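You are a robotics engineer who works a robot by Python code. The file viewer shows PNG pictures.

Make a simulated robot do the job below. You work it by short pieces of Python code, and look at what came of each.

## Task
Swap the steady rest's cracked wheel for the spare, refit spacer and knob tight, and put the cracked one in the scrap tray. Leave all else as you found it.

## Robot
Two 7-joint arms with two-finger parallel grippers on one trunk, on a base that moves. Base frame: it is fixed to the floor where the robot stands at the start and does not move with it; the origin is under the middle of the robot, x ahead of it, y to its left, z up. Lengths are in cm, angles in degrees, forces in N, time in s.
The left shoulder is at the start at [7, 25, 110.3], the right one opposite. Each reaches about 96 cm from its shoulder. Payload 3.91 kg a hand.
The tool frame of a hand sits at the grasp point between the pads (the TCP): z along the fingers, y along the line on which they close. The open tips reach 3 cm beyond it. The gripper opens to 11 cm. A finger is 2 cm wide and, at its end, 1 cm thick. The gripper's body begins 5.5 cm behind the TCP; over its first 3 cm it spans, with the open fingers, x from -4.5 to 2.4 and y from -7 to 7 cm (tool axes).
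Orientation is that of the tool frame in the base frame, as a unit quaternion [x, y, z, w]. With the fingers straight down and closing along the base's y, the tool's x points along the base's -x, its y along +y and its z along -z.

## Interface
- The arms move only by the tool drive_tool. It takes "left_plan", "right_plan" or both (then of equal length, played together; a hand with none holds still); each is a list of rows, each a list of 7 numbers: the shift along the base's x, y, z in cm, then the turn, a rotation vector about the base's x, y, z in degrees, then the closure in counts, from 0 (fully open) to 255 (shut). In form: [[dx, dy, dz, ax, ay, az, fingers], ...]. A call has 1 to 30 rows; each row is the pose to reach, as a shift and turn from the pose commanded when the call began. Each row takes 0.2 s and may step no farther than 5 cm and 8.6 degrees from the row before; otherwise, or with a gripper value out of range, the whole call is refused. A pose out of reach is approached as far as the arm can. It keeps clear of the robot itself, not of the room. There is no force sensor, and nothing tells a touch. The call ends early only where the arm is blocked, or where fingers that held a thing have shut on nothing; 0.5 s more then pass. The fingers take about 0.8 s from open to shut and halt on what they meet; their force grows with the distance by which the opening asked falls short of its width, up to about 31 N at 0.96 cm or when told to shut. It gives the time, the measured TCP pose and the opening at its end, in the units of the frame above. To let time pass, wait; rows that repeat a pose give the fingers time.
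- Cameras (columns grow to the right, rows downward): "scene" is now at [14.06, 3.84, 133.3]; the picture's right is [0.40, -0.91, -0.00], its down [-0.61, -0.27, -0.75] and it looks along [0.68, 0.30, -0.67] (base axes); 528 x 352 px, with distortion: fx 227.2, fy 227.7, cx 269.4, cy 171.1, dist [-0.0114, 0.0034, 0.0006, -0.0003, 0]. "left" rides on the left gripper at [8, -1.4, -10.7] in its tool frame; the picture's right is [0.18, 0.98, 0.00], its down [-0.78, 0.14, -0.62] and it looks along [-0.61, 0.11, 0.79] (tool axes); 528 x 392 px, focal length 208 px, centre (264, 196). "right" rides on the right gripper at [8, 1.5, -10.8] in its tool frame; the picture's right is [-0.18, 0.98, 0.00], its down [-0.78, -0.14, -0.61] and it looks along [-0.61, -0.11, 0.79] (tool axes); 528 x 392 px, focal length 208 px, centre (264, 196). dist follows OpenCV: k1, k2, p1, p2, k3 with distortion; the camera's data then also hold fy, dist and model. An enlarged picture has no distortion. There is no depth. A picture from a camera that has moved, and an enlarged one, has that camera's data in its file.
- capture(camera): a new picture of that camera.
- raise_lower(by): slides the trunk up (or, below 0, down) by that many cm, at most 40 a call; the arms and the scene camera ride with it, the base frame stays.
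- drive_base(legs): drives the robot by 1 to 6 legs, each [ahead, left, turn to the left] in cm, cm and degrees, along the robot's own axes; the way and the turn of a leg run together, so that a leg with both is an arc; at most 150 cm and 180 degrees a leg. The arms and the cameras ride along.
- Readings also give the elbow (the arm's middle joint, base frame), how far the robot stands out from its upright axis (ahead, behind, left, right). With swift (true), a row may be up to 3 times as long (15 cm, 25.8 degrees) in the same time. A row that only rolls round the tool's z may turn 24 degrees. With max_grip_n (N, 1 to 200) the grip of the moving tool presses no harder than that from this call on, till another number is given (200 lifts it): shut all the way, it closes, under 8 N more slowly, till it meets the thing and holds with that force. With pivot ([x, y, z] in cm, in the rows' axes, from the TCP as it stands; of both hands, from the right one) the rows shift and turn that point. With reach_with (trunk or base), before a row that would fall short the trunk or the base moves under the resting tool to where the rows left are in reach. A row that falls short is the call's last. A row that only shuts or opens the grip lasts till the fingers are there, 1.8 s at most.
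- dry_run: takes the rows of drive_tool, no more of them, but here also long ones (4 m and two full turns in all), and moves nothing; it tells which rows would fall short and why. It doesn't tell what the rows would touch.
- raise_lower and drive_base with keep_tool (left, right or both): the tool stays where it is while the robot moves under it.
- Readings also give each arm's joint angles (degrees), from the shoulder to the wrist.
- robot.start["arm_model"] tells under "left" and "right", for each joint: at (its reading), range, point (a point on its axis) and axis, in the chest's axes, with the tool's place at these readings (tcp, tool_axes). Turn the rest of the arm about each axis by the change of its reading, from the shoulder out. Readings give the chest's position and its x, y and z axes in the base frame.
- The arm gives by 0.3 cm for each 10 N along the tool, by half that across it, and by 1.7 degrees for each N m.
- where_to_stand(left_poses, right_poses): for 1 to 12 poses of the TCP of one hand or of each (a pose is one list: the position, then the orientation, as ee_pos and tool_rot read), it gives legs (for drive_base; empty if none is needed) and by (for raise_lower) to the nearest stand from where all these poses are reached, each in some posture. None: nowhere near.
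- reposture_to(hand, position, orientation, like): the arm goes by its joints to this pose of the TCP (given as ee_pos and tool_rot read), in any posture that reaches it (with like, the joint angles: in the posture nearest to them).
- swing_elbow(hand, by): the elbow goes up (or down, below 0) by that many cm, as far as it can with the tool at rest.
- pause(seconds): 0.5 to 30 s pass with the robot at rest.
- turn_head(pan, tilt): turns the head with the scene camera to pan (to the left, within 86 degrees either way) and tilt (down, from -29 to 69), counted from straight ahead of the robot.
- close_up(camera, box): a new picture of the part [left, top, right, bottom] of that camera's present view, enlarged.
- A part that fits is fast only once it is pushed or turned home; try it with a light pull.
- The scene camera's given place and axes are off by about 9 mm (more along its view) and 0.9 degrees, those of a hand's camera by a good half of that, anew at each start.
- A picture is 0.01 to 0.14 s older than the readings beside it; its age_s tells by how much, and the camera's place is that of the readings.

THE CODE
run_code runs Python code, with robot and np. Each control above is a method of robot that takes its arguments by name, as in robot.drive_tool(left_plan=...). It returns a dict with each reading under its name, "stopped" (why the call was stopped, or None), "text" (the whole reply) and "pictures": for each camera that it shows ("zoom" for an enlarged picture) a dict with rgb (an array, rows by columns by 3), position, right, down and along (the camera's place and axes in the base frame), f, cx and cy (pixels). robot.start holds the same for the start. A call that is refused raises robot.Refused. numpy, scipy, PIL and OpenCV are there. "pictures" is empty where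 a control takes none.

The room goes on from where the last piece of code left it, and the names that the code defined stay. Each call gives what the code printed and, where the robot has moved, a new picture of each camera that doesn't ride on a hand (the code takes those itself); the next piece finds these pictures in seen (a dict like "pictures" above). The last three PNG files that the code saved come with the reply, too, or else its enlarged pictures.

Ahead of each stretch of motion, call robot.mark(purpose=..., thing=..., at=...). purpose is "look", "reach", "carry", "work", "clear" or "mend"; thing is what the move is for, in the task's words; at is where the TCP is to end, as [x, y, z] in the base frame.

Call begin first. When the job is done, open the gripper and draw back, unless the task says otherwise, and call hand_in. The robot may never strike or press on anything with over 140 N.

Request:
begin()

```text
The code runs in /workdir/runs/start0.
t: 0.0
left_ee_pos: [48.27, 32.48, 100.52]
left_tool_rot: [0.0, 1.0, 0.0, -0.002]
left_width: 11.01
left_joint angles: [68.8, 60.0, -48.2, 119.2, 91.8, -115.2, 55.7]
left_elbow: [27.41, 58.88, 103.94]
right_ee_pos: [60.21, -20.77, 96.72]
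right_tool_rot: [0.0, 1.0, -0.001, 0.0]
right_width: 11.0
right_joint angles: [70.9, 36.0, -54.5, 98.7, 76.9, -115.3, 54.8]
right_elbow: [38.87, -47.11, 100.33]
trunk travel left (down, up): [-53.8, 40.2]
robot x, y, heading: [0.09, 0.07, 0.1]
stands out: [65.9, 29.0, 67.4, 55.8]
chest position: [0.44, 0.05, 110.21]
chest axes: [[1.0, 0.0, -0.0038], [0.0, 1.0, -0.0005], [0.0038, 0.0005, 1.0]]
head pan, tilt: [23.8, 41.6]
at 0 s; pictures: scene
```

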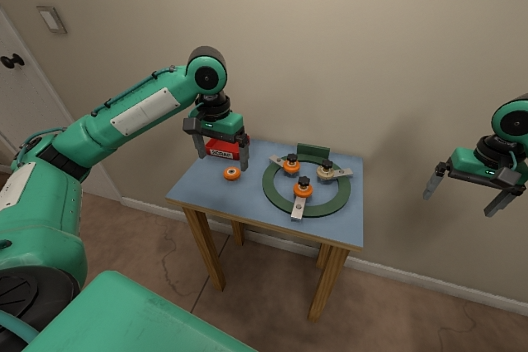

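```python
import numpy as np, json
from PIL import Image
s=robot.start
print(s.keys())
for k,v in s.items():
    if k not in('pictures','text'): print(k,v)
print({k:(v if k!='rgb' else v.shape) for k,v in s['pictures']['scene'].items()})
z=robot.close_up(camera='scene',box=[250,130,370,230])
print({k:(v if k!='rgb' else v.shape) for k,v in z['pictures']['zoom'].items()})
Image.fromarray(z['pictures']['zoom']['rgb']).save('a.png')
z2=robot.close_up(camera='scene',box=[170,115,280,205])
Image.fromarray(z2['pictures']['zoom']['rgb']).save('b.png')
l=robot.capture(camera='left')
Image.fromarray(l['pictures']['left']['rgb']).save('c.png')
```

```text
dict_keys(['stopped', 'text', 't', 'left_ee_pos', 'left_tool_rot', 'left_width', 'left_joint angles', 'left_elbow', 'right_ee_pos', 'right_tool_rot', 'right_width', 'right_joint angles', 'right_elbow', 'trunk travel left (down, up)', 'robot x, y, heading', 'stands out', 'chest position', 'chest axes', 'head pan, tilt', 'pictures', 'arm_model'])
stopped None
t 0.0
left_ee_pos [48.27, 32.48, 100.52]
left_tool_rot [0.0, 1.0, 0.0, -0.002]
left_width 11.01
left_joint angles [68.8, 60.0, -48.2, 119.2, 91.8, -115.2, 55.7]
left_elbow [27.41, 58.88, 103.94]
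right_ee_pos [60.21, -20.77, 96.72]
right_tool_rot [0.0, 1.0, -0.001, 0.0]
right_width 11.0
right_joint angles [70.9, 36.0, -54.5, 98.7, 76.9, -115.3, 54.8]
right_elbow [38.87, -47.11, 100.33]
trunk travel left (down, up) [-53.8, 40.2]
robot x, y, heading [0.09, 0.07, 0.1]
stands out [65.9, 29.0, 67.4, 55.8]
chest position [0.44, 0.05, 110.21]
chest axes [[1.0, 0.0, -0.0038], [0.0, 1.0, -0.0005], [0.0038, 0.0005, 1.0]]
head pan, tilt [23.8, 41.6]
arm_model {'left': {'at': [68.77, 59.97, -48.23, 119.16, 91.78, -115.16, 55.73], 'range': [[-66.0, 170.0], [-23.0, 147.0], [-147.0, 147.0], [2.0, 144.0], [-164.0, 164.0], [-115.0, 115.0], [-172.0, 172.0]], 'point': [[6.58, 17.38, 0.07], [6.58, 24.94, 0.07], [12.19, 35.33, -2.08], [26.95, 58.83, -6.31], [34.59, 51.12, -1.17], [47.36, 32.3, 9.59], [47.39, 32.3, 4.09]], 'axis': [[0.0, -1.0, -0.0005], [0.3586, -0.0005, 0.9335], [-0.4672, -0.8658, 0.179], [0.2709, -0.3329, -0.9032], [-0.5073, 0.7481, -0.4279], [-0.8261, -0.5635, -0.0057], [-0.0064, -0.0007, 1.0]], 'slides': [False, False, False, False, False, False, False], 'tcp': [47.48, 32.31, -9.41], 'tool_axes': [[-1.0, -0.0004, -0.0064], [-0.0004, 1.0, 0.0007], [0.0064, 0.0007, -1.0]]}, 'right': {'at': [70.94, 36.0, -54.47, 98.68, 76.9, -115.3, 54.83], 'range': [[-66.0, 170.0], [-23.0, 147.0], [-147.0, 147.0], [2.0, 144.0], [-164.0, 164.0], [-115.0, 115.0], [-172.0, 172.0]], 'point': [[6.58, -17.5, 0.05], [6.58, -25.06, 0.05], [15.77, -32.11, -3.09], [38.49, -47.25, -9.63], [46.32, -39.46, -4.92], [59.34, -20.86, 5.92], [59.38, -20.86, 0.42]], 'axis': [[0.0, -1.0, -0.0005], [-0.3229, 0.0005, -0.9464], [0.7657, -0.5876, -0.2616], [-0.0605, -0.4707, 0.8802], [0.5175, 0.7393, 0.4309], [0.8176, -0.5757, 0.0058], [0.007, -0.0002, -1.0]], 'slides': [False, False, False, False, False,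 False, False], 'tcp': [59.48, -20.86, -13.08], 'tool_axes': [[-1.0, -0.0004, -0.007], [-0.0004, 1.0, -0.0002], [0.007, -0.0002, -1.0]]}}
{'position': array([ 14.06,   3.84, 133.3 ]), 'right': array([ 0.4036, -0.9149, -0.0011]), 'down': array([-0.6099, -0.2682, -0.7457]), 'along': array([ 0.682 ,  0.3016, -0.6663]), 'f': 227.2, 'cx': 269.4, 'cy': 171.1, 'fy': 227.7, 'dist': array([-0.0114,  0.0034,  0.0006, -0.0003,  0.    ]), 'model': 'radial', 'age_s': 0.03, 'rgb': (352, 528, 3)}
{'position': array([ 14.06,   3.84, 133.3 ]), 'right': array([ 0.4036, -0.9149, -0.0011]), 'down': array([-0.6099, -0.2682, -0.7457]), 'along': array([ 0.682 ,  0.3016, -0.6663]), 'f': 804.5, 'cx': 119.6, 'cy': 145.5, 'age_s': 0.03, 'rgb': (354, 528, 3)}
at 0 s; pictures: a.png, b.png, c.png
```

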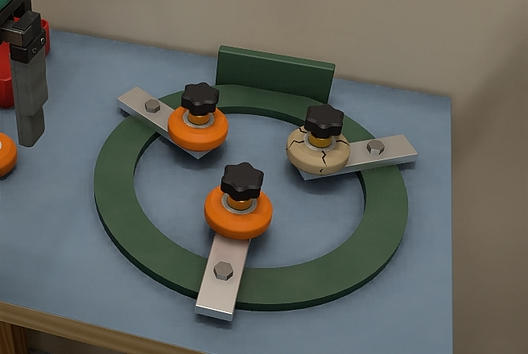

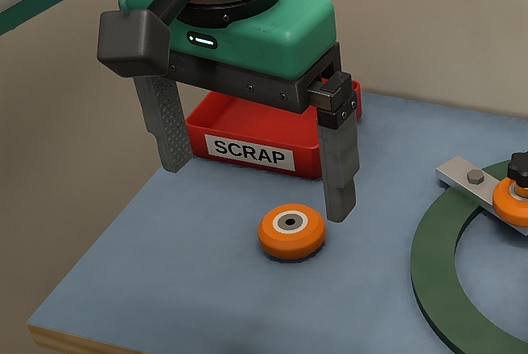

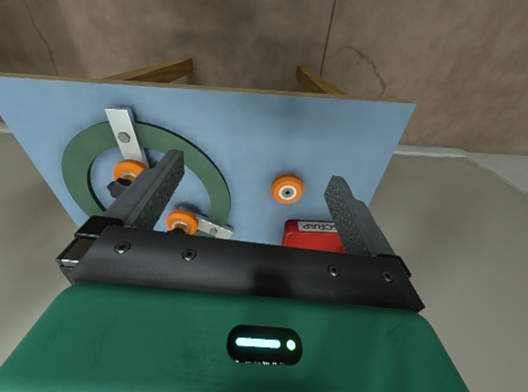

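```python
import cv2
from scipy.spatial.transform import Rotation as R
def ray(p,u,v):
    x=(u-p['cx'])/p['f']; y=(v-p['cy'])/p.get('fy',p['f'])
    if 'dist' in p and p['dist'] is not None:
        K=np.array([[p['f'],0,p['cx']],[0,p.get('fy',p['f']),p['cy']],[0,0,1]])
        x,y=cv2.undistortPoints(np.array([[[u,v]]],float),K,np.array(p['dist'],float))[0,0]
    d=x*np.array(p['right'])+y*np.array(p['down'])+np.array(p['along'])
    return np.array(p['position'],float),d/np.linalg.norm(d)
def onz(p,u,v,z):
    o,d=ray(p,u,v); return o+d*(z-o[2])/d[2]
def tri(*obs):
    A=np.zeros((3,3));b=np.zeros(3)
    for p,u,v in obs:
        o,d=ray(p,u,v);M=np.eye(3)-np.outer(d,d);A+=M;b+=M@o
    X=np.linalg.solve(A,b)
    res=[np.linalg.norm(np.cross(X-ray(p,u,v)[0],ray(p,u,v)[1])) for p,u,v in obs]
    return X.round(2),np.round(res,2)
def proj(p,X):
    d=np.array(X,float)-np.array(p['position'])
    x=d@np.array(p['right']);y=d@np.array(p['down']);z=d@np.array(p['along'])
    return np.array([p['cx']+p['f']*x/z,p['cy']+p.get('fy',p['f'])*y/z])
def zoom(cam,box,name=None,sc=1):
    p=robot.close_up(camera=cam,box=list(box))['pictures']['zoom']
    if name:
        im=Image.fromarray(p['rgb'])
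        if sc!=1: im=im.resize((im.width*sc,im.height*sc),Image.LANCZOS)
        im.save(name)
    return p
def cap(cam,name=None,sc=1):
    p=robot.capture(camera=cam)['pictures'][cam]
    if name:
        im=Image.fromarray(p['rgb'])
        if sc!=1: im=im.resize((im.width*sc,im.height*sc),Image.LANCZOS)
        im.save(name)
    return p
A1=zoom('scene',[276,145,352,205],'a.png',2)
L1=zoom('left',[40,90,250,250],'b.png',2)
R1=cap('right','c.png',2)
print(A1['rgb'].shape,L1['rgb'].shape)
```

```text
(354, 528, 3) (392, 528, 3)
at 0 s; pictures: a.png, b.png, c.png
```

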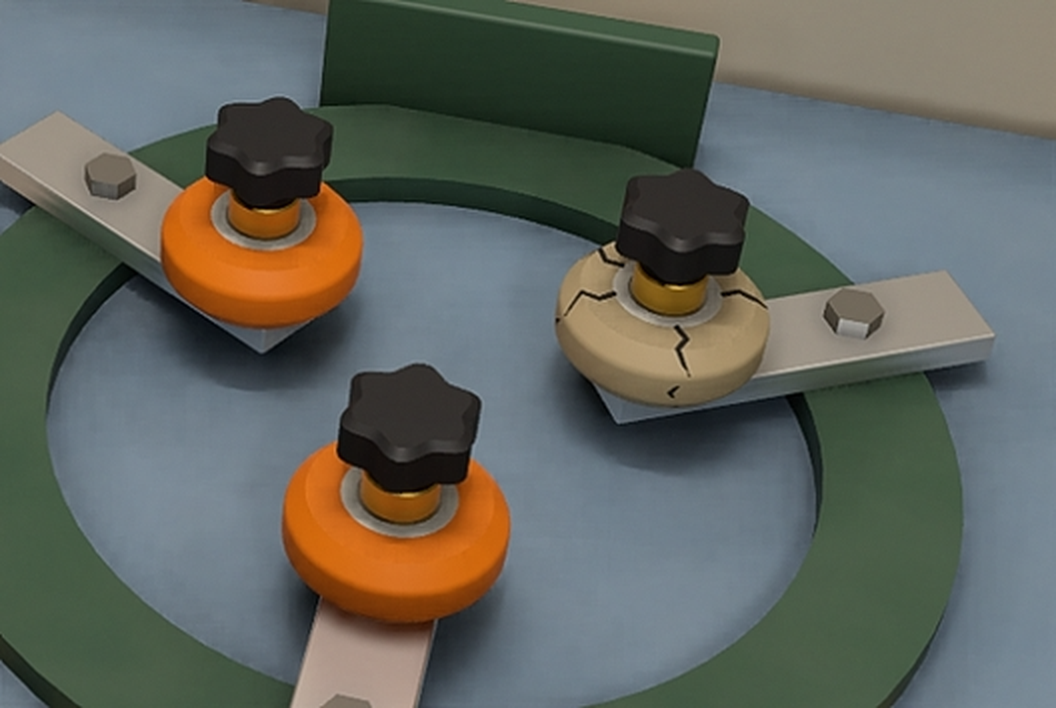

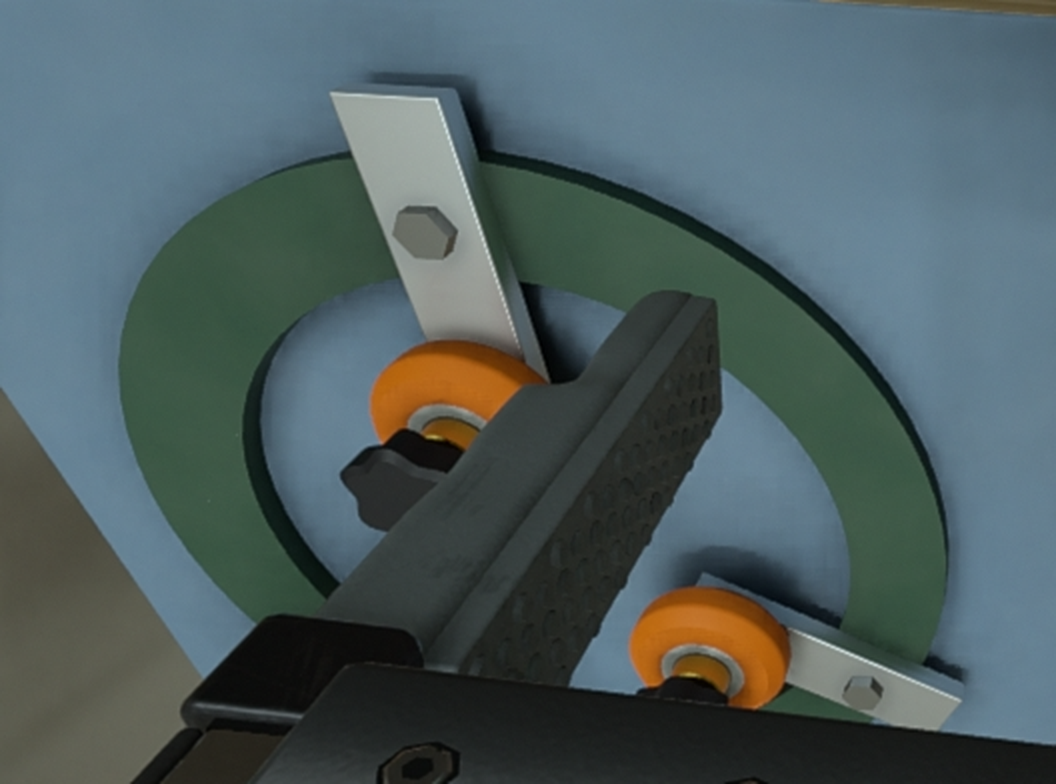

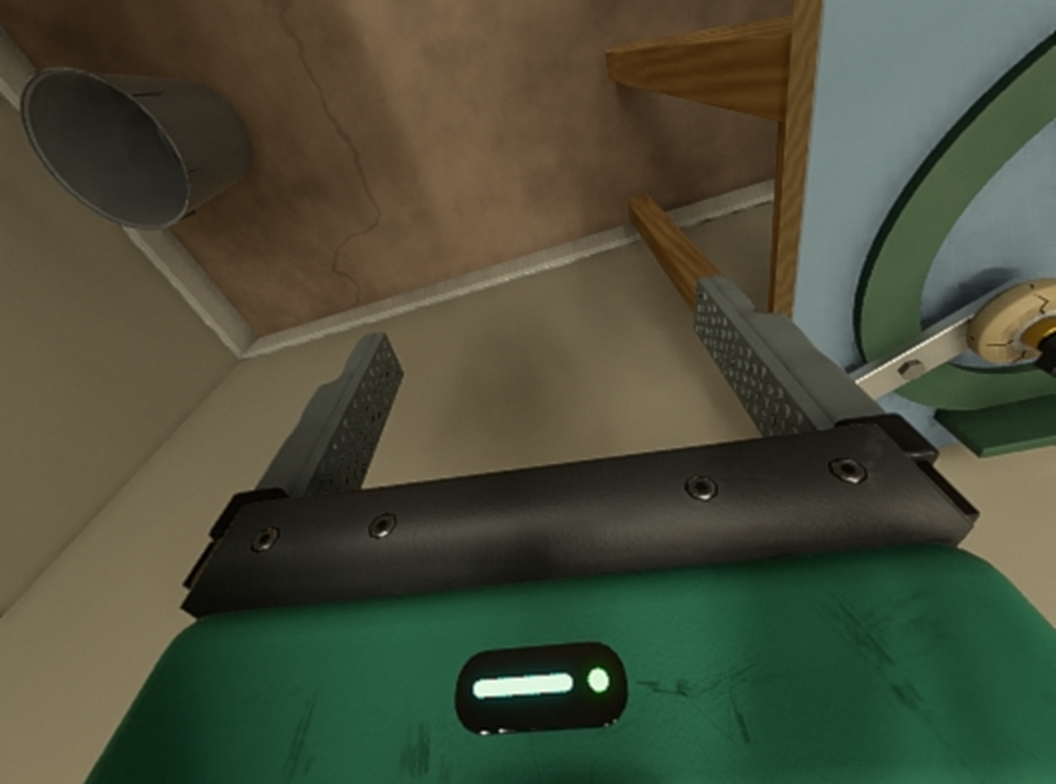

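```python
Z=z['pictures']['zoom'];Z2=z2['pictures']['zoom'];L0=l['pictures']['left'];S0=s['pictures']['scene']
print('bolt near',tri((Z,223,268.5),(L1,212,116)))
print('bolt left',tri((A1,55,84.5),(L1,431,346.5)))
print('bolt right',tri((A1,427,153),(R1,456,184.5)))
print('spare',tri((Z2,290,221.5),(L0,287.5,192)))
print('arm corner',tri((Z,195,305.5),(L1,219.5,48.5)),tri((Z,233,312),(L1,165.5,46.5)))
print('table corner',tri((Z2,27,322),(L0,416,103)))
R2=zoom('right',[420,110,528,230],'a.png',2)
L2=zoom('left',[250,160,360,260],'b.png',2)
A2=zoom('scene',[198,128,262,188],'c.png',2)
```

```text
bolt near (array([55.72, 13.15, 82.51]), array([0.03, 0.03]))
bolt left (array([73.46, 26.45, 82.34]), array([0.09, 0.09]))
bolt right (array([73.78,  4.54, 83.71]), array([0.42, 0.42]))
spare (array([61.6 , 39.  , 81.67]), array([0.02, 0.02]))
arm corner (array([51.82, 14.09, 81.9 ]), array([0., 0.])) (array([52.29, 11.18, 81.97]), array([0.07, 0.07]))
table corner (array([44.22, 53.03, 80.26]), array([0.15, 0.15]))
at 0 s; pictures: a.png, b.png, c.png
```

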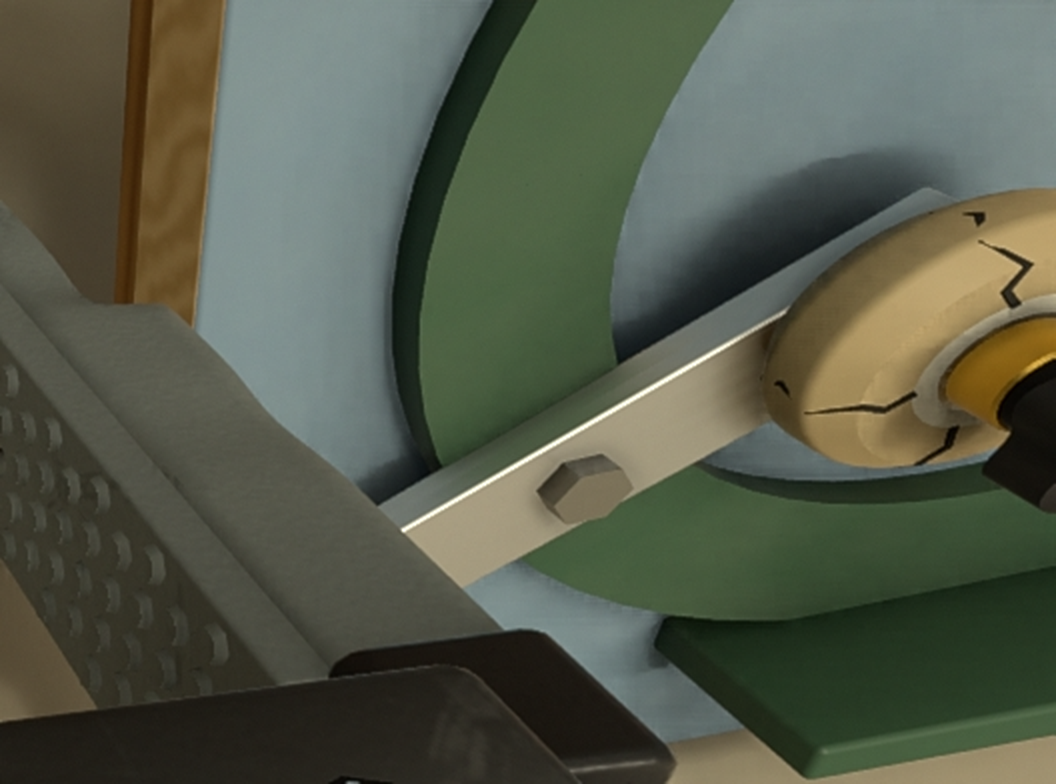

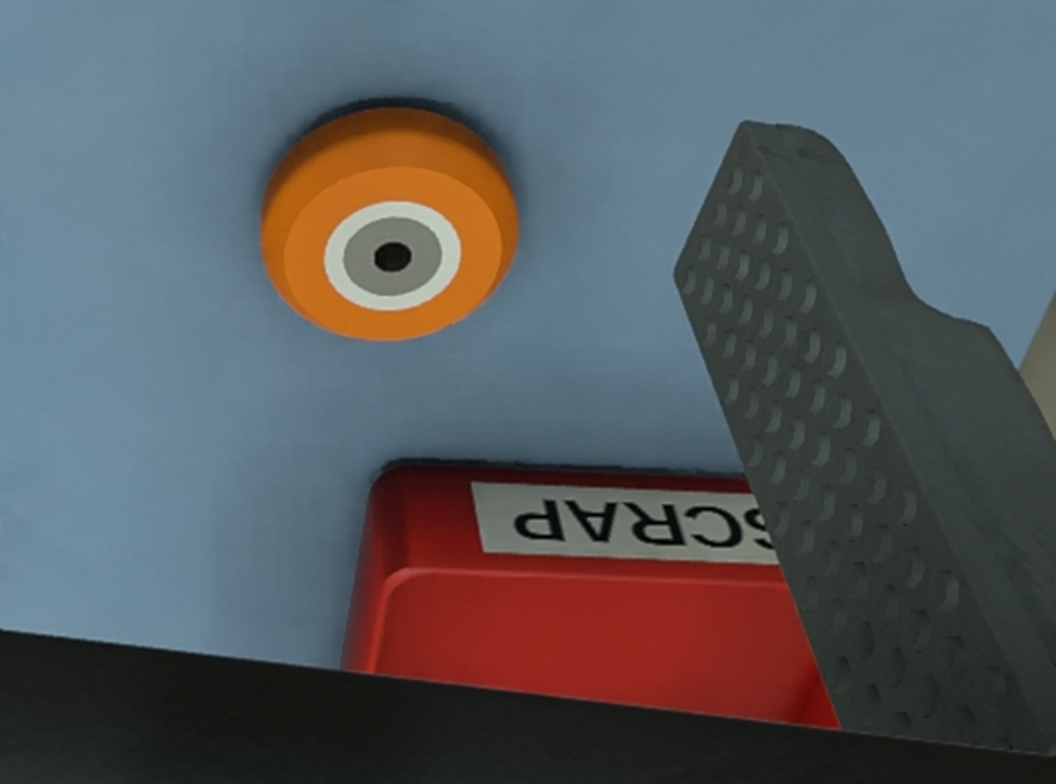

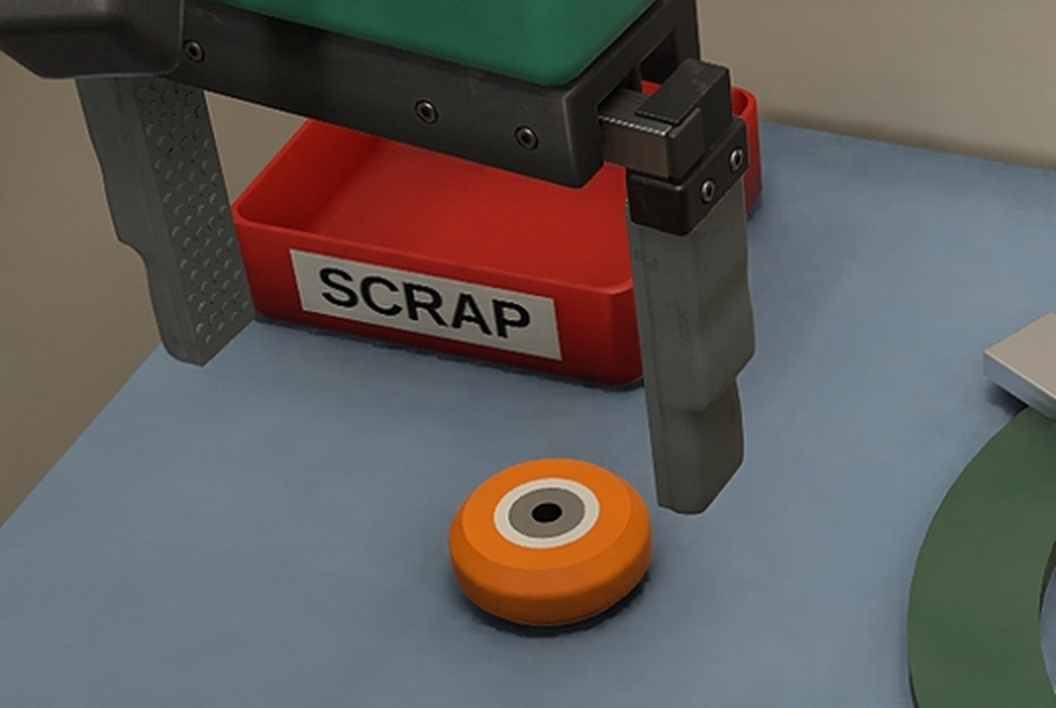

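```python
np.set_printoptions(precision=2,suppress=True,linewidth=150)
b=[onz(Z,223,268.5,82.45),onz(A1,55,84.5,82.45),onz(A1,427,153,82.45)]
print(b,[np.linalg.norm(b[i]-b[i-1]) for i in range(3)]);C=np.mean(b,0);print(C)
print('spare',tri((A2,273.5,256),(L2,196.3,128.5)))
for zt in (81.7,):
    print('spare hub dia',np.linalg.norm(onz(L2,162,128,zt)-onz(L2,230.5,128,zt)),'hole',np.linalg.norm(onz(L2,187,128,zt)-onz(L2,205.5,128,zt)),'dia',np.linalg.norm(onz(L2,130.5,113,zt-1.2)-onz(L2,260,113,zt-1.2)))
for zz in (84,84.5,85): print(zz,[onz(A1,u/2,v/2,zz) for u,v in((667,289),(400,498),(263,216))])
for zz in (87,87.5,88,88.5): print(zz,[onz(A1,u/2,v/2,zz) for u,v in((686,208),(411,405),(270,135))], np.linalg.norm(onz(A1,310,104,zz)-onz(A1,374,104,zz)))
print('label',tri((A2,145,125),(L2,378,246)),tri((A2,276.5,149),(L2,242,275.5)),tri((A2,280.5,180.5),(L2,235.5,240.5)))
print('tray',[onz(A2,u/2,v/2,83) for u,v in((235,212),(625,292),(755,93))])
print('table',[onz(S0,u,v,79.6) for u,v in((166,197),(363,247),(364,157))])
print('foot',[onz(A1,u/2,v/2,79.6) for u,v in((695,168),)])
print(robot.dry_run(right_plan=[[10,31,-4,0,0,0,100],[10,31,-8,0,0,0,100]])['text'])
```

```text
[array([55.8 , 13.16, 82.45]), array([73.2 , 26.37, 82.45]), array([75.96,  4.66, 82.45])] [np.float64(21.879891644717077), np.float64(21.850667800041258), np.float64(21.88610569427873)]
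[68.32 14.73 82.45]
spare (array([61.95, 39.19, 81.33]), array([0.03, 0.03]))
spare hub dia 3.112072779581609 hole 0.8404868064707122 dia 6.03648508681867
84 [array([72.7 ,  9.52, 84.  ]), array([61.97, 13.87, 84.  ]), array([71.17, 20.86, 84.  ])]
84.5 [array([72.11,  9.46, 84.5 ]), array([61.48, 13.77, 84.5 ]), array([70.6 , 20.69, 84.5 ])]
85 [array([71.51,  9.4 , 85.  ]), array([60.99, 13.67, 85.  ]), array([70.02, 20.52, 85.  ])]
87 [array([72.61,  9.48, 87.  ]), array([62.25, 13.98, 87.  ]), array([71.11, 20.83, 87.  ])] 3.456292947954881
87.5 [array([71.98,  9.42, 87.5 ]), array([61.73, 13.87, 87.5 ]), array([70.49, 20.65, 87.5 ])] 3.4189679701152054
88 [array([71.35,  9.36, 88.  ]), array([61.21, 13.76, 88.  ]), array([69.88, 20.47, 88.  ])] 3.381642992275514
88.5 [array([70.72,  9.3 , 88.5 ]), array([60.69, 13.65, 88.5 ]), array([69.26, 20.28, 88.5 ])] 3.3443180144358324
label (array([58.43, 43.62, 91.66]), array([0.12, 0.12])) (array([69.96, 43.6 , 82.29]), array([0.12, 0.12])) (array([69.9 , 43.58, 79.81]), array([0.12, 0.12]))
tray [array([68.84, 54.71, 83.  ]), array([70.17, 41.12, 83.  ]), array([81.72, 42.63, 83.  ])]
table [array([44.72, 53.07, 79.6 ]), array([51.88, -5.9 , 79.6 ]), array([90.95, -1.66, 79.6 ])]
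foot [array([84.07, 10.58, 79.6 ])]
every row is in reach
at 0 s; pictures: scene
```

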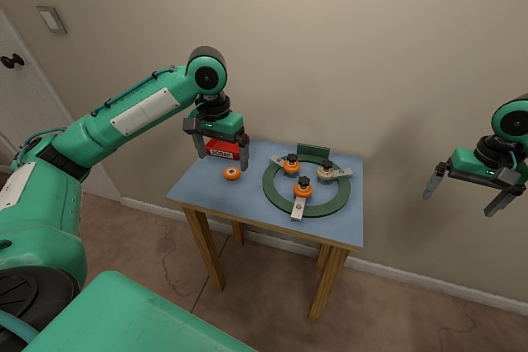

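```python
A3=zoom('scene',[310,155,343,182],'a.png',2)
# rectify onto horizontal plane
def rect(p,c,zz,half=4,n=800):
    xs=np.linspace(half,-half,n)
    X,Y=np.meshgrid(c[0]+xs,c[1]+xs,indexing='ij')
    P=np.stack([X,Y,np.full_like(X,zz)],-1)-np.array(p['position'])
    zc=P@np.array(p['along'])
    u=p['cx']+p['f']*(P@np.array(p['right']))/zc; v=p['cy']+p.get('fy',p['f'])*(P@np.array(p['down']))/zc
    return cv2.remap(p['rgb'],(u-.5).astype('f4'),(v-.5).astype('f4'),cv2.INTER_CUBIC)
im=rect(A3,(72.4,9.5),87.2,3)
im=(255*(im/255.)**0.5).astype('u1')
Image.fromarray(im).save('b.png')
for yaw in (-80,):
    rows=[[12.2,30.3,-8.2,0,0,yaw,128]]+[[12.2,30.3,-8.2,0,0,yaw+k*20,128] for k in range(1,18)]
    print(robot.dry_run(right_plan=rows)['text'])
```

```text
right hand would fall short: row 17, 18 (row 17: joint 7 at its end (1 is at the shoulder); short by 0.1 cm and 19.0 degrees; another posture of the arm reaches the last pose; with reach_with the robot looks for a place from which the rows are in reach)
at 0 s; pictures: scene, a.png, b.png
```

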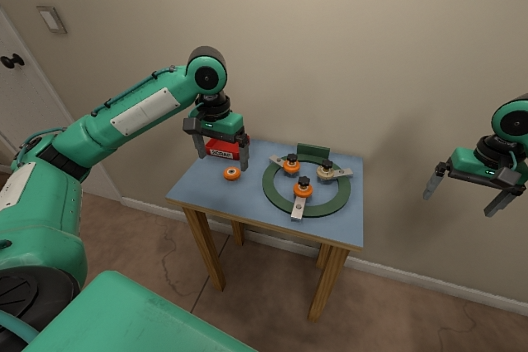

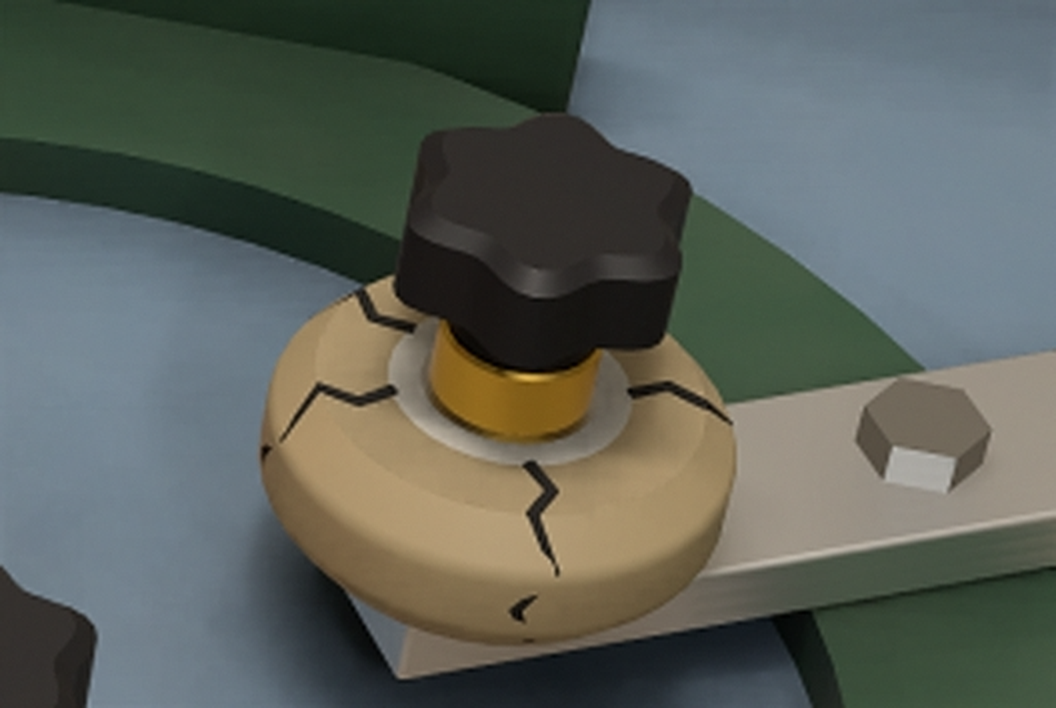

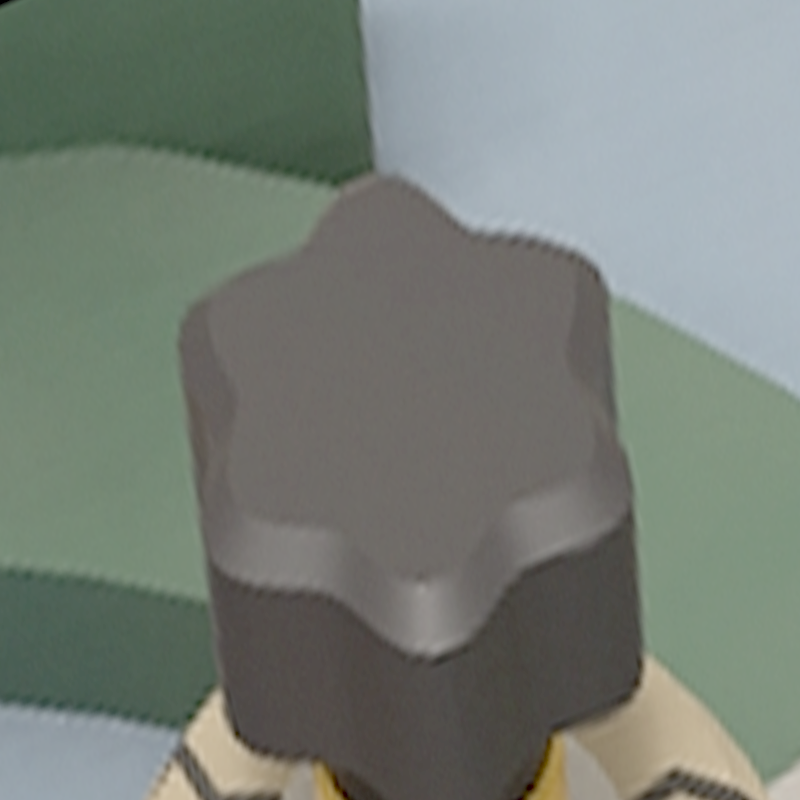

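```python
R0=R.from_quat([0,1,0,0])
def Ry(yaw): return R.from_euler('z',yaw,degrees=True)*R0
def cnt(w): return float(np.clip(255*(1-w/11.0),0,255))
cmd={h:dict(p=np.array(s[h+'_ee_pos'],float),R=R.from_quat(s[h+'_tool_rot']),yaw=0.0,g=0.0) for h in('left','right')}
last=s
def smooth_path(h,wps,vmax=3.5,wmax=7.5,blend=3.0,minrows=2):
    c=cmd[h]
    pts=[np.r_[c['p'],c['yaw'],c['g']]]+[np.r_[np.array(p,float),y,g] for p,y,g in wps]
    pts=np.array(pts)
    # round the corners
    dense=[pts[0]]
    for i in range(1,len(pts)-1):
        a,b_,c_=pts[i-1],pts[i],pts[i+1]
        la=np.linalg.norm((b_-a)[:3]);lb=np.linalg.norm((c_-b_)[:3])
        fa=min(.5,blend/max(la,1e-6));fb=min(.5,blend/max(lb,1e-6))
        p0=b_+(a-b_)*fa;p2=b_+(c_-b_)*fb
        for t in np.linspace(0,1,12): dense.append((1-t)**2*p0+2*t*(1-t)*b_+t*t*p2)
    dense.append(pts[-1]);dense=np.array(dense)
    d=np.diff(dense,axis=0)
    cost=np.maximum(np.linalg.norm(d[:,:3],axis=1)/vmax,np.abs(d[:,3])/wmax)+1e-9
    S=np.r_[0,np.cumsum(cost)];T=S[-1]
    n=max(minrows,1)
    while True:
        w=np.array([min(1,(k+1)/2.5,(n-k)/3.0) for k in range(n)])
        if w.sum()>=T: break
        n+=1
    ss=np.cumsum(w)/w.sum()*T
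    return np.array([[np.interp(x,S,dense[:,j]) for j in range(5)] for x in ss])
def to_rows(h,P):
    c=cmd[h];rows=[]
    base=(Ry(c['yaw'])*c['R'].inv())
    for q in P:
        dy=q[3]-c['yaw']
        if base.magnitude()<1e-6: rv=np.array([0,0,dy])
        else: rv=(R.from_euler('z',dy,degrees=True)*base).as_rotvec(degrees=True)
        rows.append([float(x) for x in np.r_[q[:3]-c['p'],rv,q[4]]])
    return rows
def yaw_of(q):
    m=(R.from_quat(q)*R0.inv()); return m.as_euler('zyx',degrees=True)
def show(r,h):
    zt=R.from_quat(r[h+'_tool_rot']).apply([0,0,1])
    print(h,'t',r['t'],'stopped',r['stopped'],'pos',r[h+'_ee_pos'],'cmd',cmd[h]['p'],'yaw',round(yaw_of(r[h+'_tool_rot'])[0],1),'cmdyaw',round(cmd[h]['yaw'],1),'tilt',np.degrees(zt[:2]),'w',r[h+'_width'],'j',r[h+'_joint angles'])
def play(plans,quiet=False,**kw):
    global last
    n=max(len(P) for P in plans.values())
    plans={h:np.vstack([P]+[P[-1:]]*(n-len(P))) for h,P in ((h,np.array(P,float)) for h,P in plans.items())}
    for i in range(0,n,30):
        args={h+'_plan':to_rows(h,P[i:i+30]) for h,P in plans.items()}
        r=robot.drive_tool(**args,**kw);last=r
        for h,P in plans.items():
            q=P[i:i+30][-1];cmd[h].update(p=q[:3].copy(),yaw=q[3],R=Ry(q[3]),g=q[4])
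        if r['stopped']:
            print('STOPPED',r['text']);break
    if not quiet:
        for h in plans: show(r,h)
    return r
def go(h,wps,vmax=3.5,wmax=7.5,blend=3.0,minrows=2,**kw):
    return play({h:smooth_path(h,wps,vmax,wmax,blend,minrows)},**kw)
def grip(h,g,**kw):
    c=cmd[h];return play({h:[np.r_[c['p'],c['yaw'],g]]},**kw)
# finger pictures at full opening for calibration
RF0a=zoom('right',[150,150,238,215]);RF0b=zoom('right',[325,125,413,190])
LF0a=zoom('left',[130,135,218,200]);LF0b=zoom('left',[295,160,383,225])
robot.mark(purpose='reach',thing='knob of the cracked wheel',at=[72.4,9.5,88.5])
r=go('right',[((72.4,9.5,94.0),-54.5,cnt(5.5))])
print(r['text'])
st1=r
R3=cap('right','a.png',2)
A4=zoom('scene',[286,125,366,195],'b.png',2)
```

```text
right t 3.8 stopped None pos [72.35, 9.49, 93.96] cmd [72.4  9.5 94. ] yaw -54.3 cmdyaw -54.5 tilt [-0.15 -0.05] w 5.41 j [87.6, -8.5, -77.0, 41.2, 78.4, -96.8, 103.1]
t: 3.8
left_ee_pos: [48.2, 32.53, 100.52]
left_tool_rot: [0.0, 1.0, -0.001, -0.002]
left_width: 11.01
left_joint angles: [68.8, 59.9, -48.3, 119.2, 91.8, -115.2, 55.9]
left_elbow: [27.36, 58.74, 103.92]
right_ee_pos: [72.35, 9.49, 93.96]
right_tool_rot: [0.456, 0.89, -0.001, -0.001]
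right_width: 5.41
right_joint angles: [87.6, -8.5, -77.0, 41.2, 78.4, -96.8, 103.1]
right_elbow: [46.15, -17.2, 108.72]
right joints allow a turn about the tool's z of: [70.0, -270.0]
trunk travel left (down, up): [-53.8, 40.2]
robot x, y, heading: [0.09, 0.07, 0.1]
stands out: [78.4, 29.0, 67.5, 31.6]
chest position: [0.3, 0.26, 110.34]
chest axes: [[1.0, 0.0, -0.0042], [0.0, 1.0, -0.0018], [0.0042, 0.0018, 1.0]]
head pan, tilt: [23.8, 41.6]
at 4 s; pictures: scene, a.png, b.png
```

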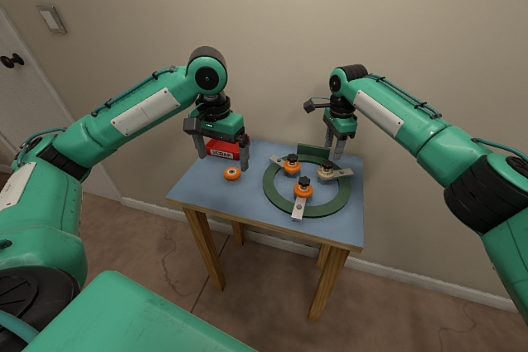

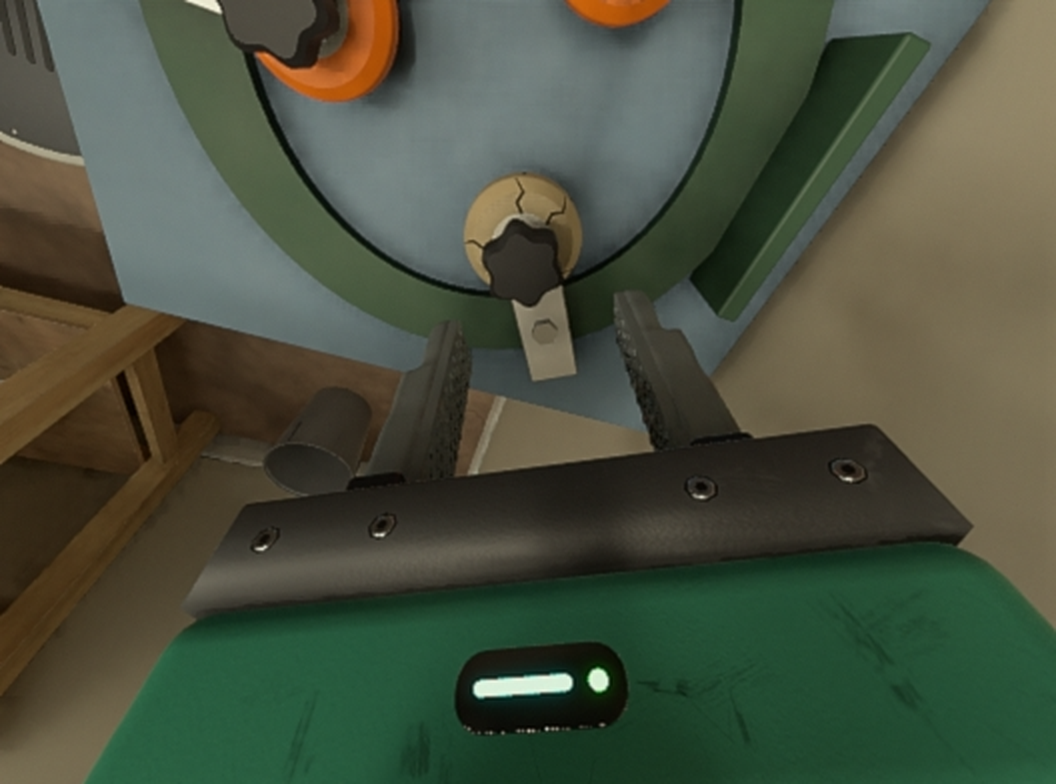

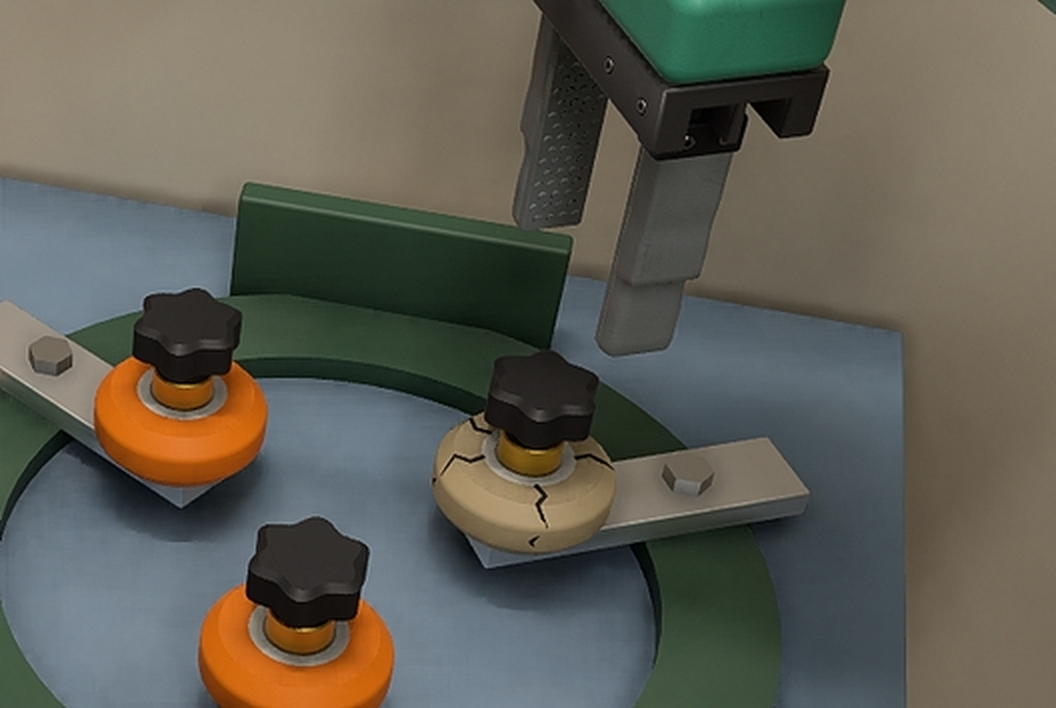

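```python
from PIL import ImageDraw
def tool(r,h): return np.array(r[h+'_ee_pos'],float),R.from_quat(r[h+'_tool_rot'])
def overlay(p,pts,name=None,sc=2,lines=(),gamma=1.0):
    a=(255*(p['rgb']/255.)**gamma).astype('u1')
    im=Image.fromarray(a);im=im.resize((im.width*sc,im.height*sc),Image.LANCZOS);d=ImageDraw.Draw(im)
    for X in pts:
        u,v=proj(p,X)*sc;d.line([u-6,v,u+6,v],fill=(255,0,0));d.line([u,v-6,u,v+6],fill=(255,0,0))
    for L in lines:
        d.line([tuple(proj(p,X)*sc) for X in L],fill=(0,255,255))
    if name: im.save(name)
    return im
def tips(r,h):
    P,Q=tool(r,h);w=r[h+'_width']/2
    return [P+Q.apply([x,y,3]) for x in(-1,1) for y in(-w,w)]
R4=zoom('right',[200,80,350,192])
overlay(R4,tips(st1,'right'),'a.png',gamma=.7)
A5=zoom('scene',[306,138,366,183])
overlay(A5,tips(st1,'right'),'b.png',gamma=.8)
im=Image.new('RGB',(1056,784))
for i,(p,h) in enumerate(((RF0a,'right'),(RF0b,'right'),(LF0a,'left'),(LF0b,'left'))):
    im.paste(overlay(p,tips(s,h),sc=1,gamma=.8),((i%2)*528,(i//2)*392))
im.save('c.png')
print({k:v for k,v in R4.items() if k!='rgb'})
```

```text
{'position': array([ 68.94,  16.85, 104.8 ]), 'right': array([ 0.9 ,  0.43, -0.  ]), 'down': array([ 0.34, -0.71,  0.61]), 'along': array([ 0.26, -0.55, -0.79]), 'f': 728.4, 'cx': 225.5, 'cy': 406.0, 'age_s': 0.04}
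at 4 s; pictures: a.png, b.png, c.png
```

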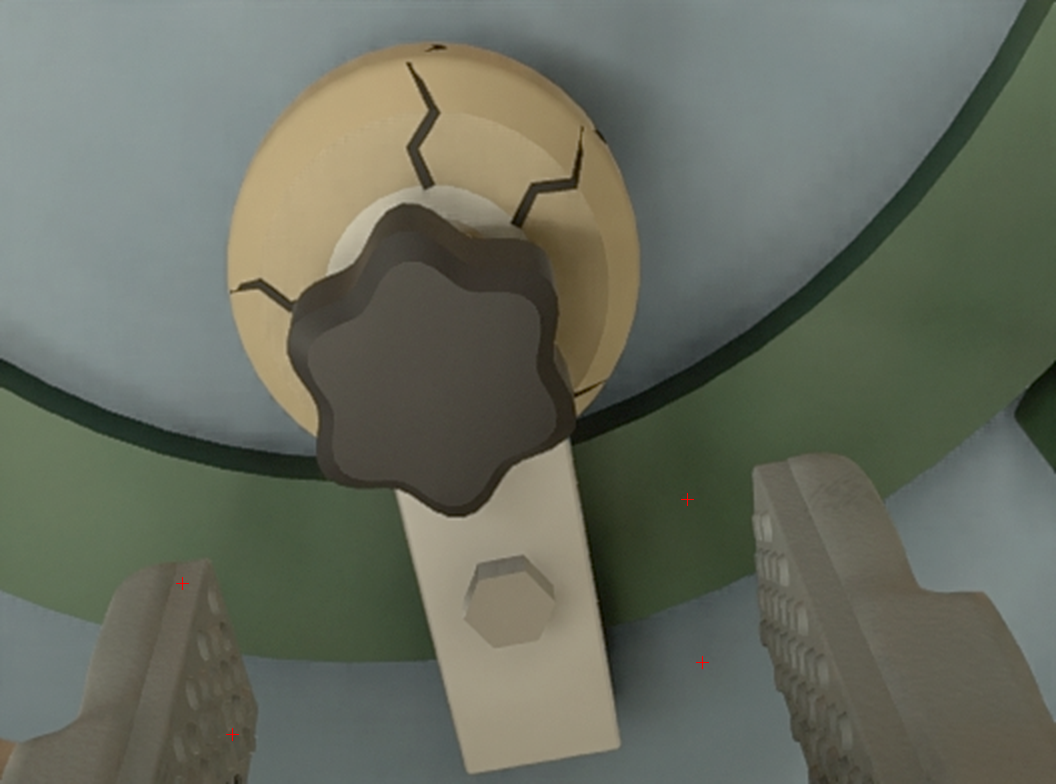

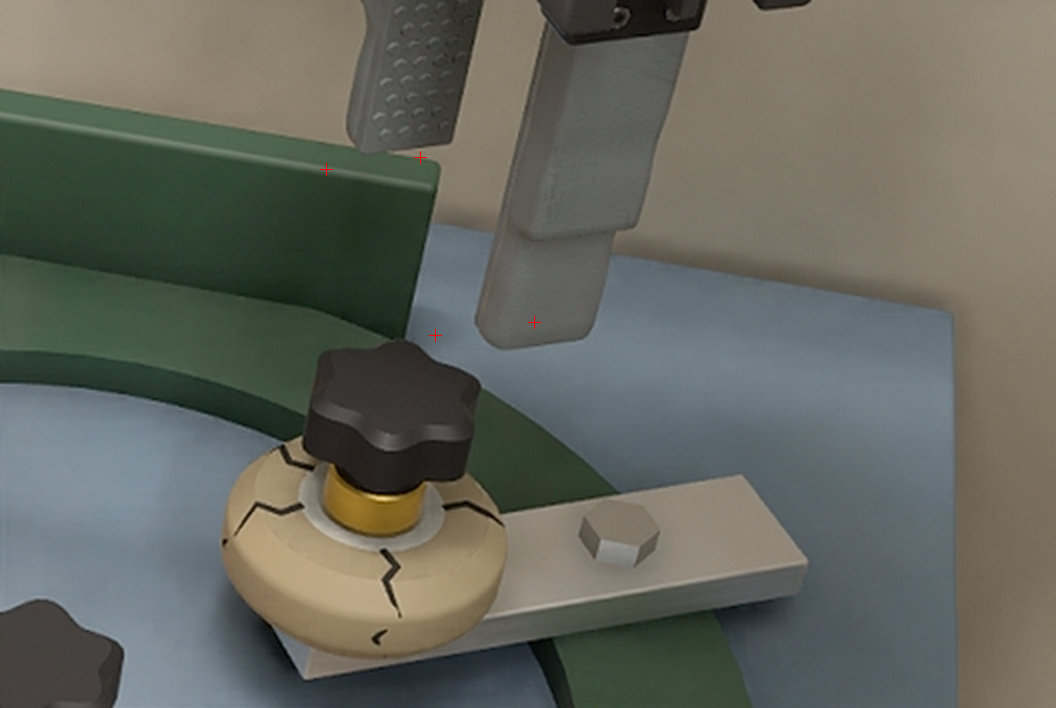

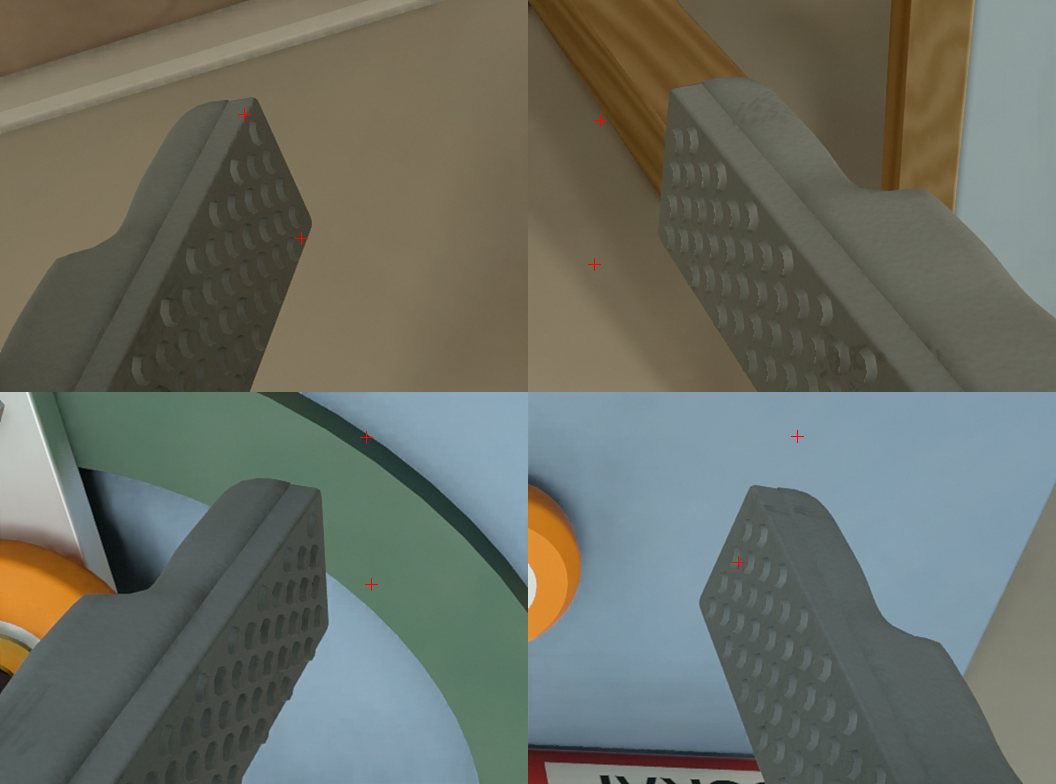

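```python
from scipy.optimize import least_squares
OBS=[] # cam,pic,name,u,v,sigma(px of that picture)
def add(cam,p,sc,sig=1.0,**pts):
    for k,(u,v) in pts.items(): OBS.append((cam,p,k,u/sc,v/sc,sig))
FOBS=[]
def addf(cam,p,sc,r,h,lst,sig=1.5):
    for sx,sy,u,v in lst: FOBS.append((cam,p,r,h,sx,sy,u/sc,v/sc,sig))
addf('right',RF0a,1,s,'right',[(1,-1,256,97),(-1,-1,312,224)],2)
addf('right',RF0b,1,s,'right',[(1,1,140,88),(-1,1,131,234)],2)
addf('left',LF0a,1,s,'left',[(1,-1,321,96),(-1,-1,328,232)],2)
addf('left',LF0b,1,s,'left',[(1,1,224,93),(-1,1,171,211)],2)
addf('right',R4,2,st1,'right',[(1,-1,209,559),(-1,-1,258,710),(1,1,753,466),(-1,1,760,630)])
addf('scene',A5,2,st1,'right',[(1,1,364,154),(-1,1,452,143)])
addf('scene',A2,2,s,'left',[(1,1,203,367),(-1,1,255,317)])
add('right',R4,2,knob=(434,386),boltR=(510,609),armRn=(468,773),armRf=(621,747),c2i=(430,187),c2a=(412,148),c2b=(436,112),c2t=(408,63),c3i=(517,224),c3a=(533,189),c1b=(260,284))
add('scene',A3,2,2,knob=(548,192),boltR=(924,416),c2i=(394,391),c2a=(360,401),c2b=(320,387),c2t=(281,440),c3i=(414,329),c3a=(372,318),c1i=(530,463),c1a=(553,492),c1b=(533,513),c4i=(630,394),c4a=(668,386),armRin=(400,679))
add('scene',A5,2,knob=(399,388),boltR=(620,521),armRn=(808,561),armRf=(742,475))
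add('right',R2,2,boltR=(594,498),c1i=(1016,306),c1a=(1007,291),c1b=(1029,264),c4i=(915,396),c4a=(880,409),armRin=(925,186))
add('scene',Z,1,boltN=(223,268.5),armN1=(195,305.5),armN2=(233,312))
add('left',L1,2,boltN=(424,232),armN1=(439,97),armN2=(331,93),boltL=(862,693))
add('scene',A1,2,boltL=(110,169))
add('scene',A2,2,spare=(547,512),lab1=(553,298),lab2=(561,361))
add('left',L2,2,spare=(392.6,257),lab1=(484,551),lab2=(471,481))
add('scene',Z2,1,2,tabNL=(27,322));add('left',L0,1,tabNL=(416,103))
add('scene',S0,1,tabNR=(363,247));add('right',R3,2,tabNR=(125,303))
CAMS=['scene','left','right'];CAL={c:np.zeros(6) for c in CAMS}
def corr(p,e):
    M=np.array([p['right'],p['down'],p['along']]).T
    M2=M@R.from_rotvec(e[3:],degrees=True).as_matrix()
    q=dict(p);q['position']=np.array(p['position'])+M@e[:3];q['right'],q['down'],q['along']=M2.T;return q
def undist(p,u,v):
    if p.get('dist') is None: return u,v
    o,d=ray(p,u,v);return proj(p,o+d)
SAMEZ=[('boltR','boltN'),('boltL','boltN'),('armRn','armRf'),('armN1','armN2'),('armN1','armRn'),('tabNL','tabNR'),('c1i','c2i'),('c2i','c3i'),('c3i','c4i')]
def BA(verbose=True):
    global PTS
    names=sorted({o[2] for o in OBS})
    X0=[tri(*[(o[1],o[3],o[4]) for o in OBS if o[2]==n])[0] for n in names]
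    UV=[undist(o[1],o[3],o[4]) for o in OBS]
    def f(x):
        E={c:x[6*i:6*i+6] for i,c in enumerate(CAMS)};fp=x[18:21];P=dict(zip(names,x[21:].reshape(-1,3)))
        res=[]
        for (c,p,n,u,v,sg),uv in zip(OBS,UV): res+=list((proj(corr(p,E[c]),P[n])-uv)/sg)
        for c,p,r,h,sx,sy,u,v,sg in FOBS:
            T,Q=tool(r,h);X=T+Q.apply([sx*fp[0],sy*(r[h+'_width']/2+fp[1]),fp[2]])
            res+=list((proj(corr(p,E[c]),X)-(u,v))/sg)
        for c in CAMS:
            k=1 if c=='scene' else .6
            res+=list(E[c][:3]/(.6*k))+list(E[c][3:]/(.6*k))
        res+=[(fp[0]-1)/.1,fp[1]/.1,(fp[2]-3)/.05]
        res+=[(P[a][2]-P[b][2])/.04 for a,b in SAMEZ]
        return np.array(res)
    sol=least_squares(f,np.r_[np.zeros(18),1,0,3,np.ravel(X0)],loss='soft_l1')
    x=sol.x
    for i,c in enumerate(CAMS): CAL[c]=x[6*i:6*i+6]
    PTS=dict(zip(names,x[21:].reshape(-1,3)))
    cov=np.linalg.inv(sol.jac.T@sol.jac);sd=np.sqrt(np.diag(cov))
    if verbose:
        print(CAL,x[18:21]);rr=f(x)
        for i,n in enumerate(names): print(n,PTS[n],sd[21+3*i:24+3*i])
        print('big',[(o[0],o[2],rr[2*i:2*i+2].round(1)) for i,o in enumerate(OBS) if np.abs(rr[2*i:2*i+2]).max()>1.5])
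        print('fing',rr[2*len(OBS):2*len(OBS)+2*len(FOBS)].round(1))
BA()
def cc(p,c): return corr(p,CAL[c])
im=rect(cc(R4,'right'),PTS['knob'][:2],PTS['knob'][2],3)
Image.fromarray((255*(im/255.)**0.6).astype('u1')).save('a.png')
```

```text
{'scene': array([-0.65,  0.27, -0.74, -0.04, -0.19,  0.14]), 'left': array([ 0.49, -0.41, -0.18,  0.45,  0.24, -0.12]), 'right': array([-0.61,  0.15,  0.72, -0.17,  0.51,  0.33])} [0.96 0.06 3.  ]
armN1 [51.07 14.64 81.8 ] [0.08 0.08 0.11]
armN2 [51.55 11.72 81.81] [0.09 0.08 0.12]
armRf [78.57  3.05 81.79] [0.06 0.07 0.11]
armRin [69.32 10.35 80.92] [0.07 0.07 0.11]
armRn [76.22  1.29 81.8 ] [0.05 0.07 0.11]
boltL [72.42 27.02 82.42] [0.14 0.08 0.11]
boltN [54.94 13.73 82.42] [0.09 0.07 0.11]
boltR [75.16  5.18 82.42] [0.05 0.05 0.1 ]
c1a [69.71  9.05 84.31] [0.07 0.06 0.1 ]
c1b [69.21  9.18 84.3 ] [0.04 0.05 0.09]
c1i [70.11  9.44 84.29] [0.06 0.06 0.1 ]
c2a [70.37 11.63 84.32] [0.04 0.04 0.11]
c2b [70.47 12.14 84.29] [0.04 0.04 0.11]
c2i [70.78 11.29 84.29] [0.03 0.04 0.09]
c2t [69.95 12.41 83.74] [0.04 0.05 0.11]
c3a [72.   11.85 84.32] [0.04 0.05 0.11]
c3i [72.02 11.36 84.29] [0.03 0.04 0.09]
c4a [72.26  8.19 84.21] [0.07 0.06 0.11]
c4i [71.95  8.6  84.28] [0.07 0.06 0.1 ]
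knob [71.44  9.99 87.4 ] [0.03 0.04 0.09]
lab1 [68.05 43.6  83.21] [0.47 0.26 0.44]
lab2 [67.99 43.58 80.79] [0.47 0.26 0.47]
spare [60.44 39.4  82.09] [0.24 0.14 0.29]
tabNL [43.4  53.85 79.93] [0.17 0.23 0.23]
tabNR [50.81 -5.35 79.92] [0.16 0.18 0.22]
big []
fing [ 0.1 -0.3  0.1 -1.2 -0.3  0.3 -1.3  0.4 -0.1 -0.1  0.1  0.1  0.1  0.4 -0.1 -0.4 -0.1 -0.  -0.2  0.6  0.1 -0.2  1.   0.2 -0.5 -0.4 -0.3 -0.6 -0.5
  0.1 -0.2  0.1]
at 4 s; pictures: a.png
```

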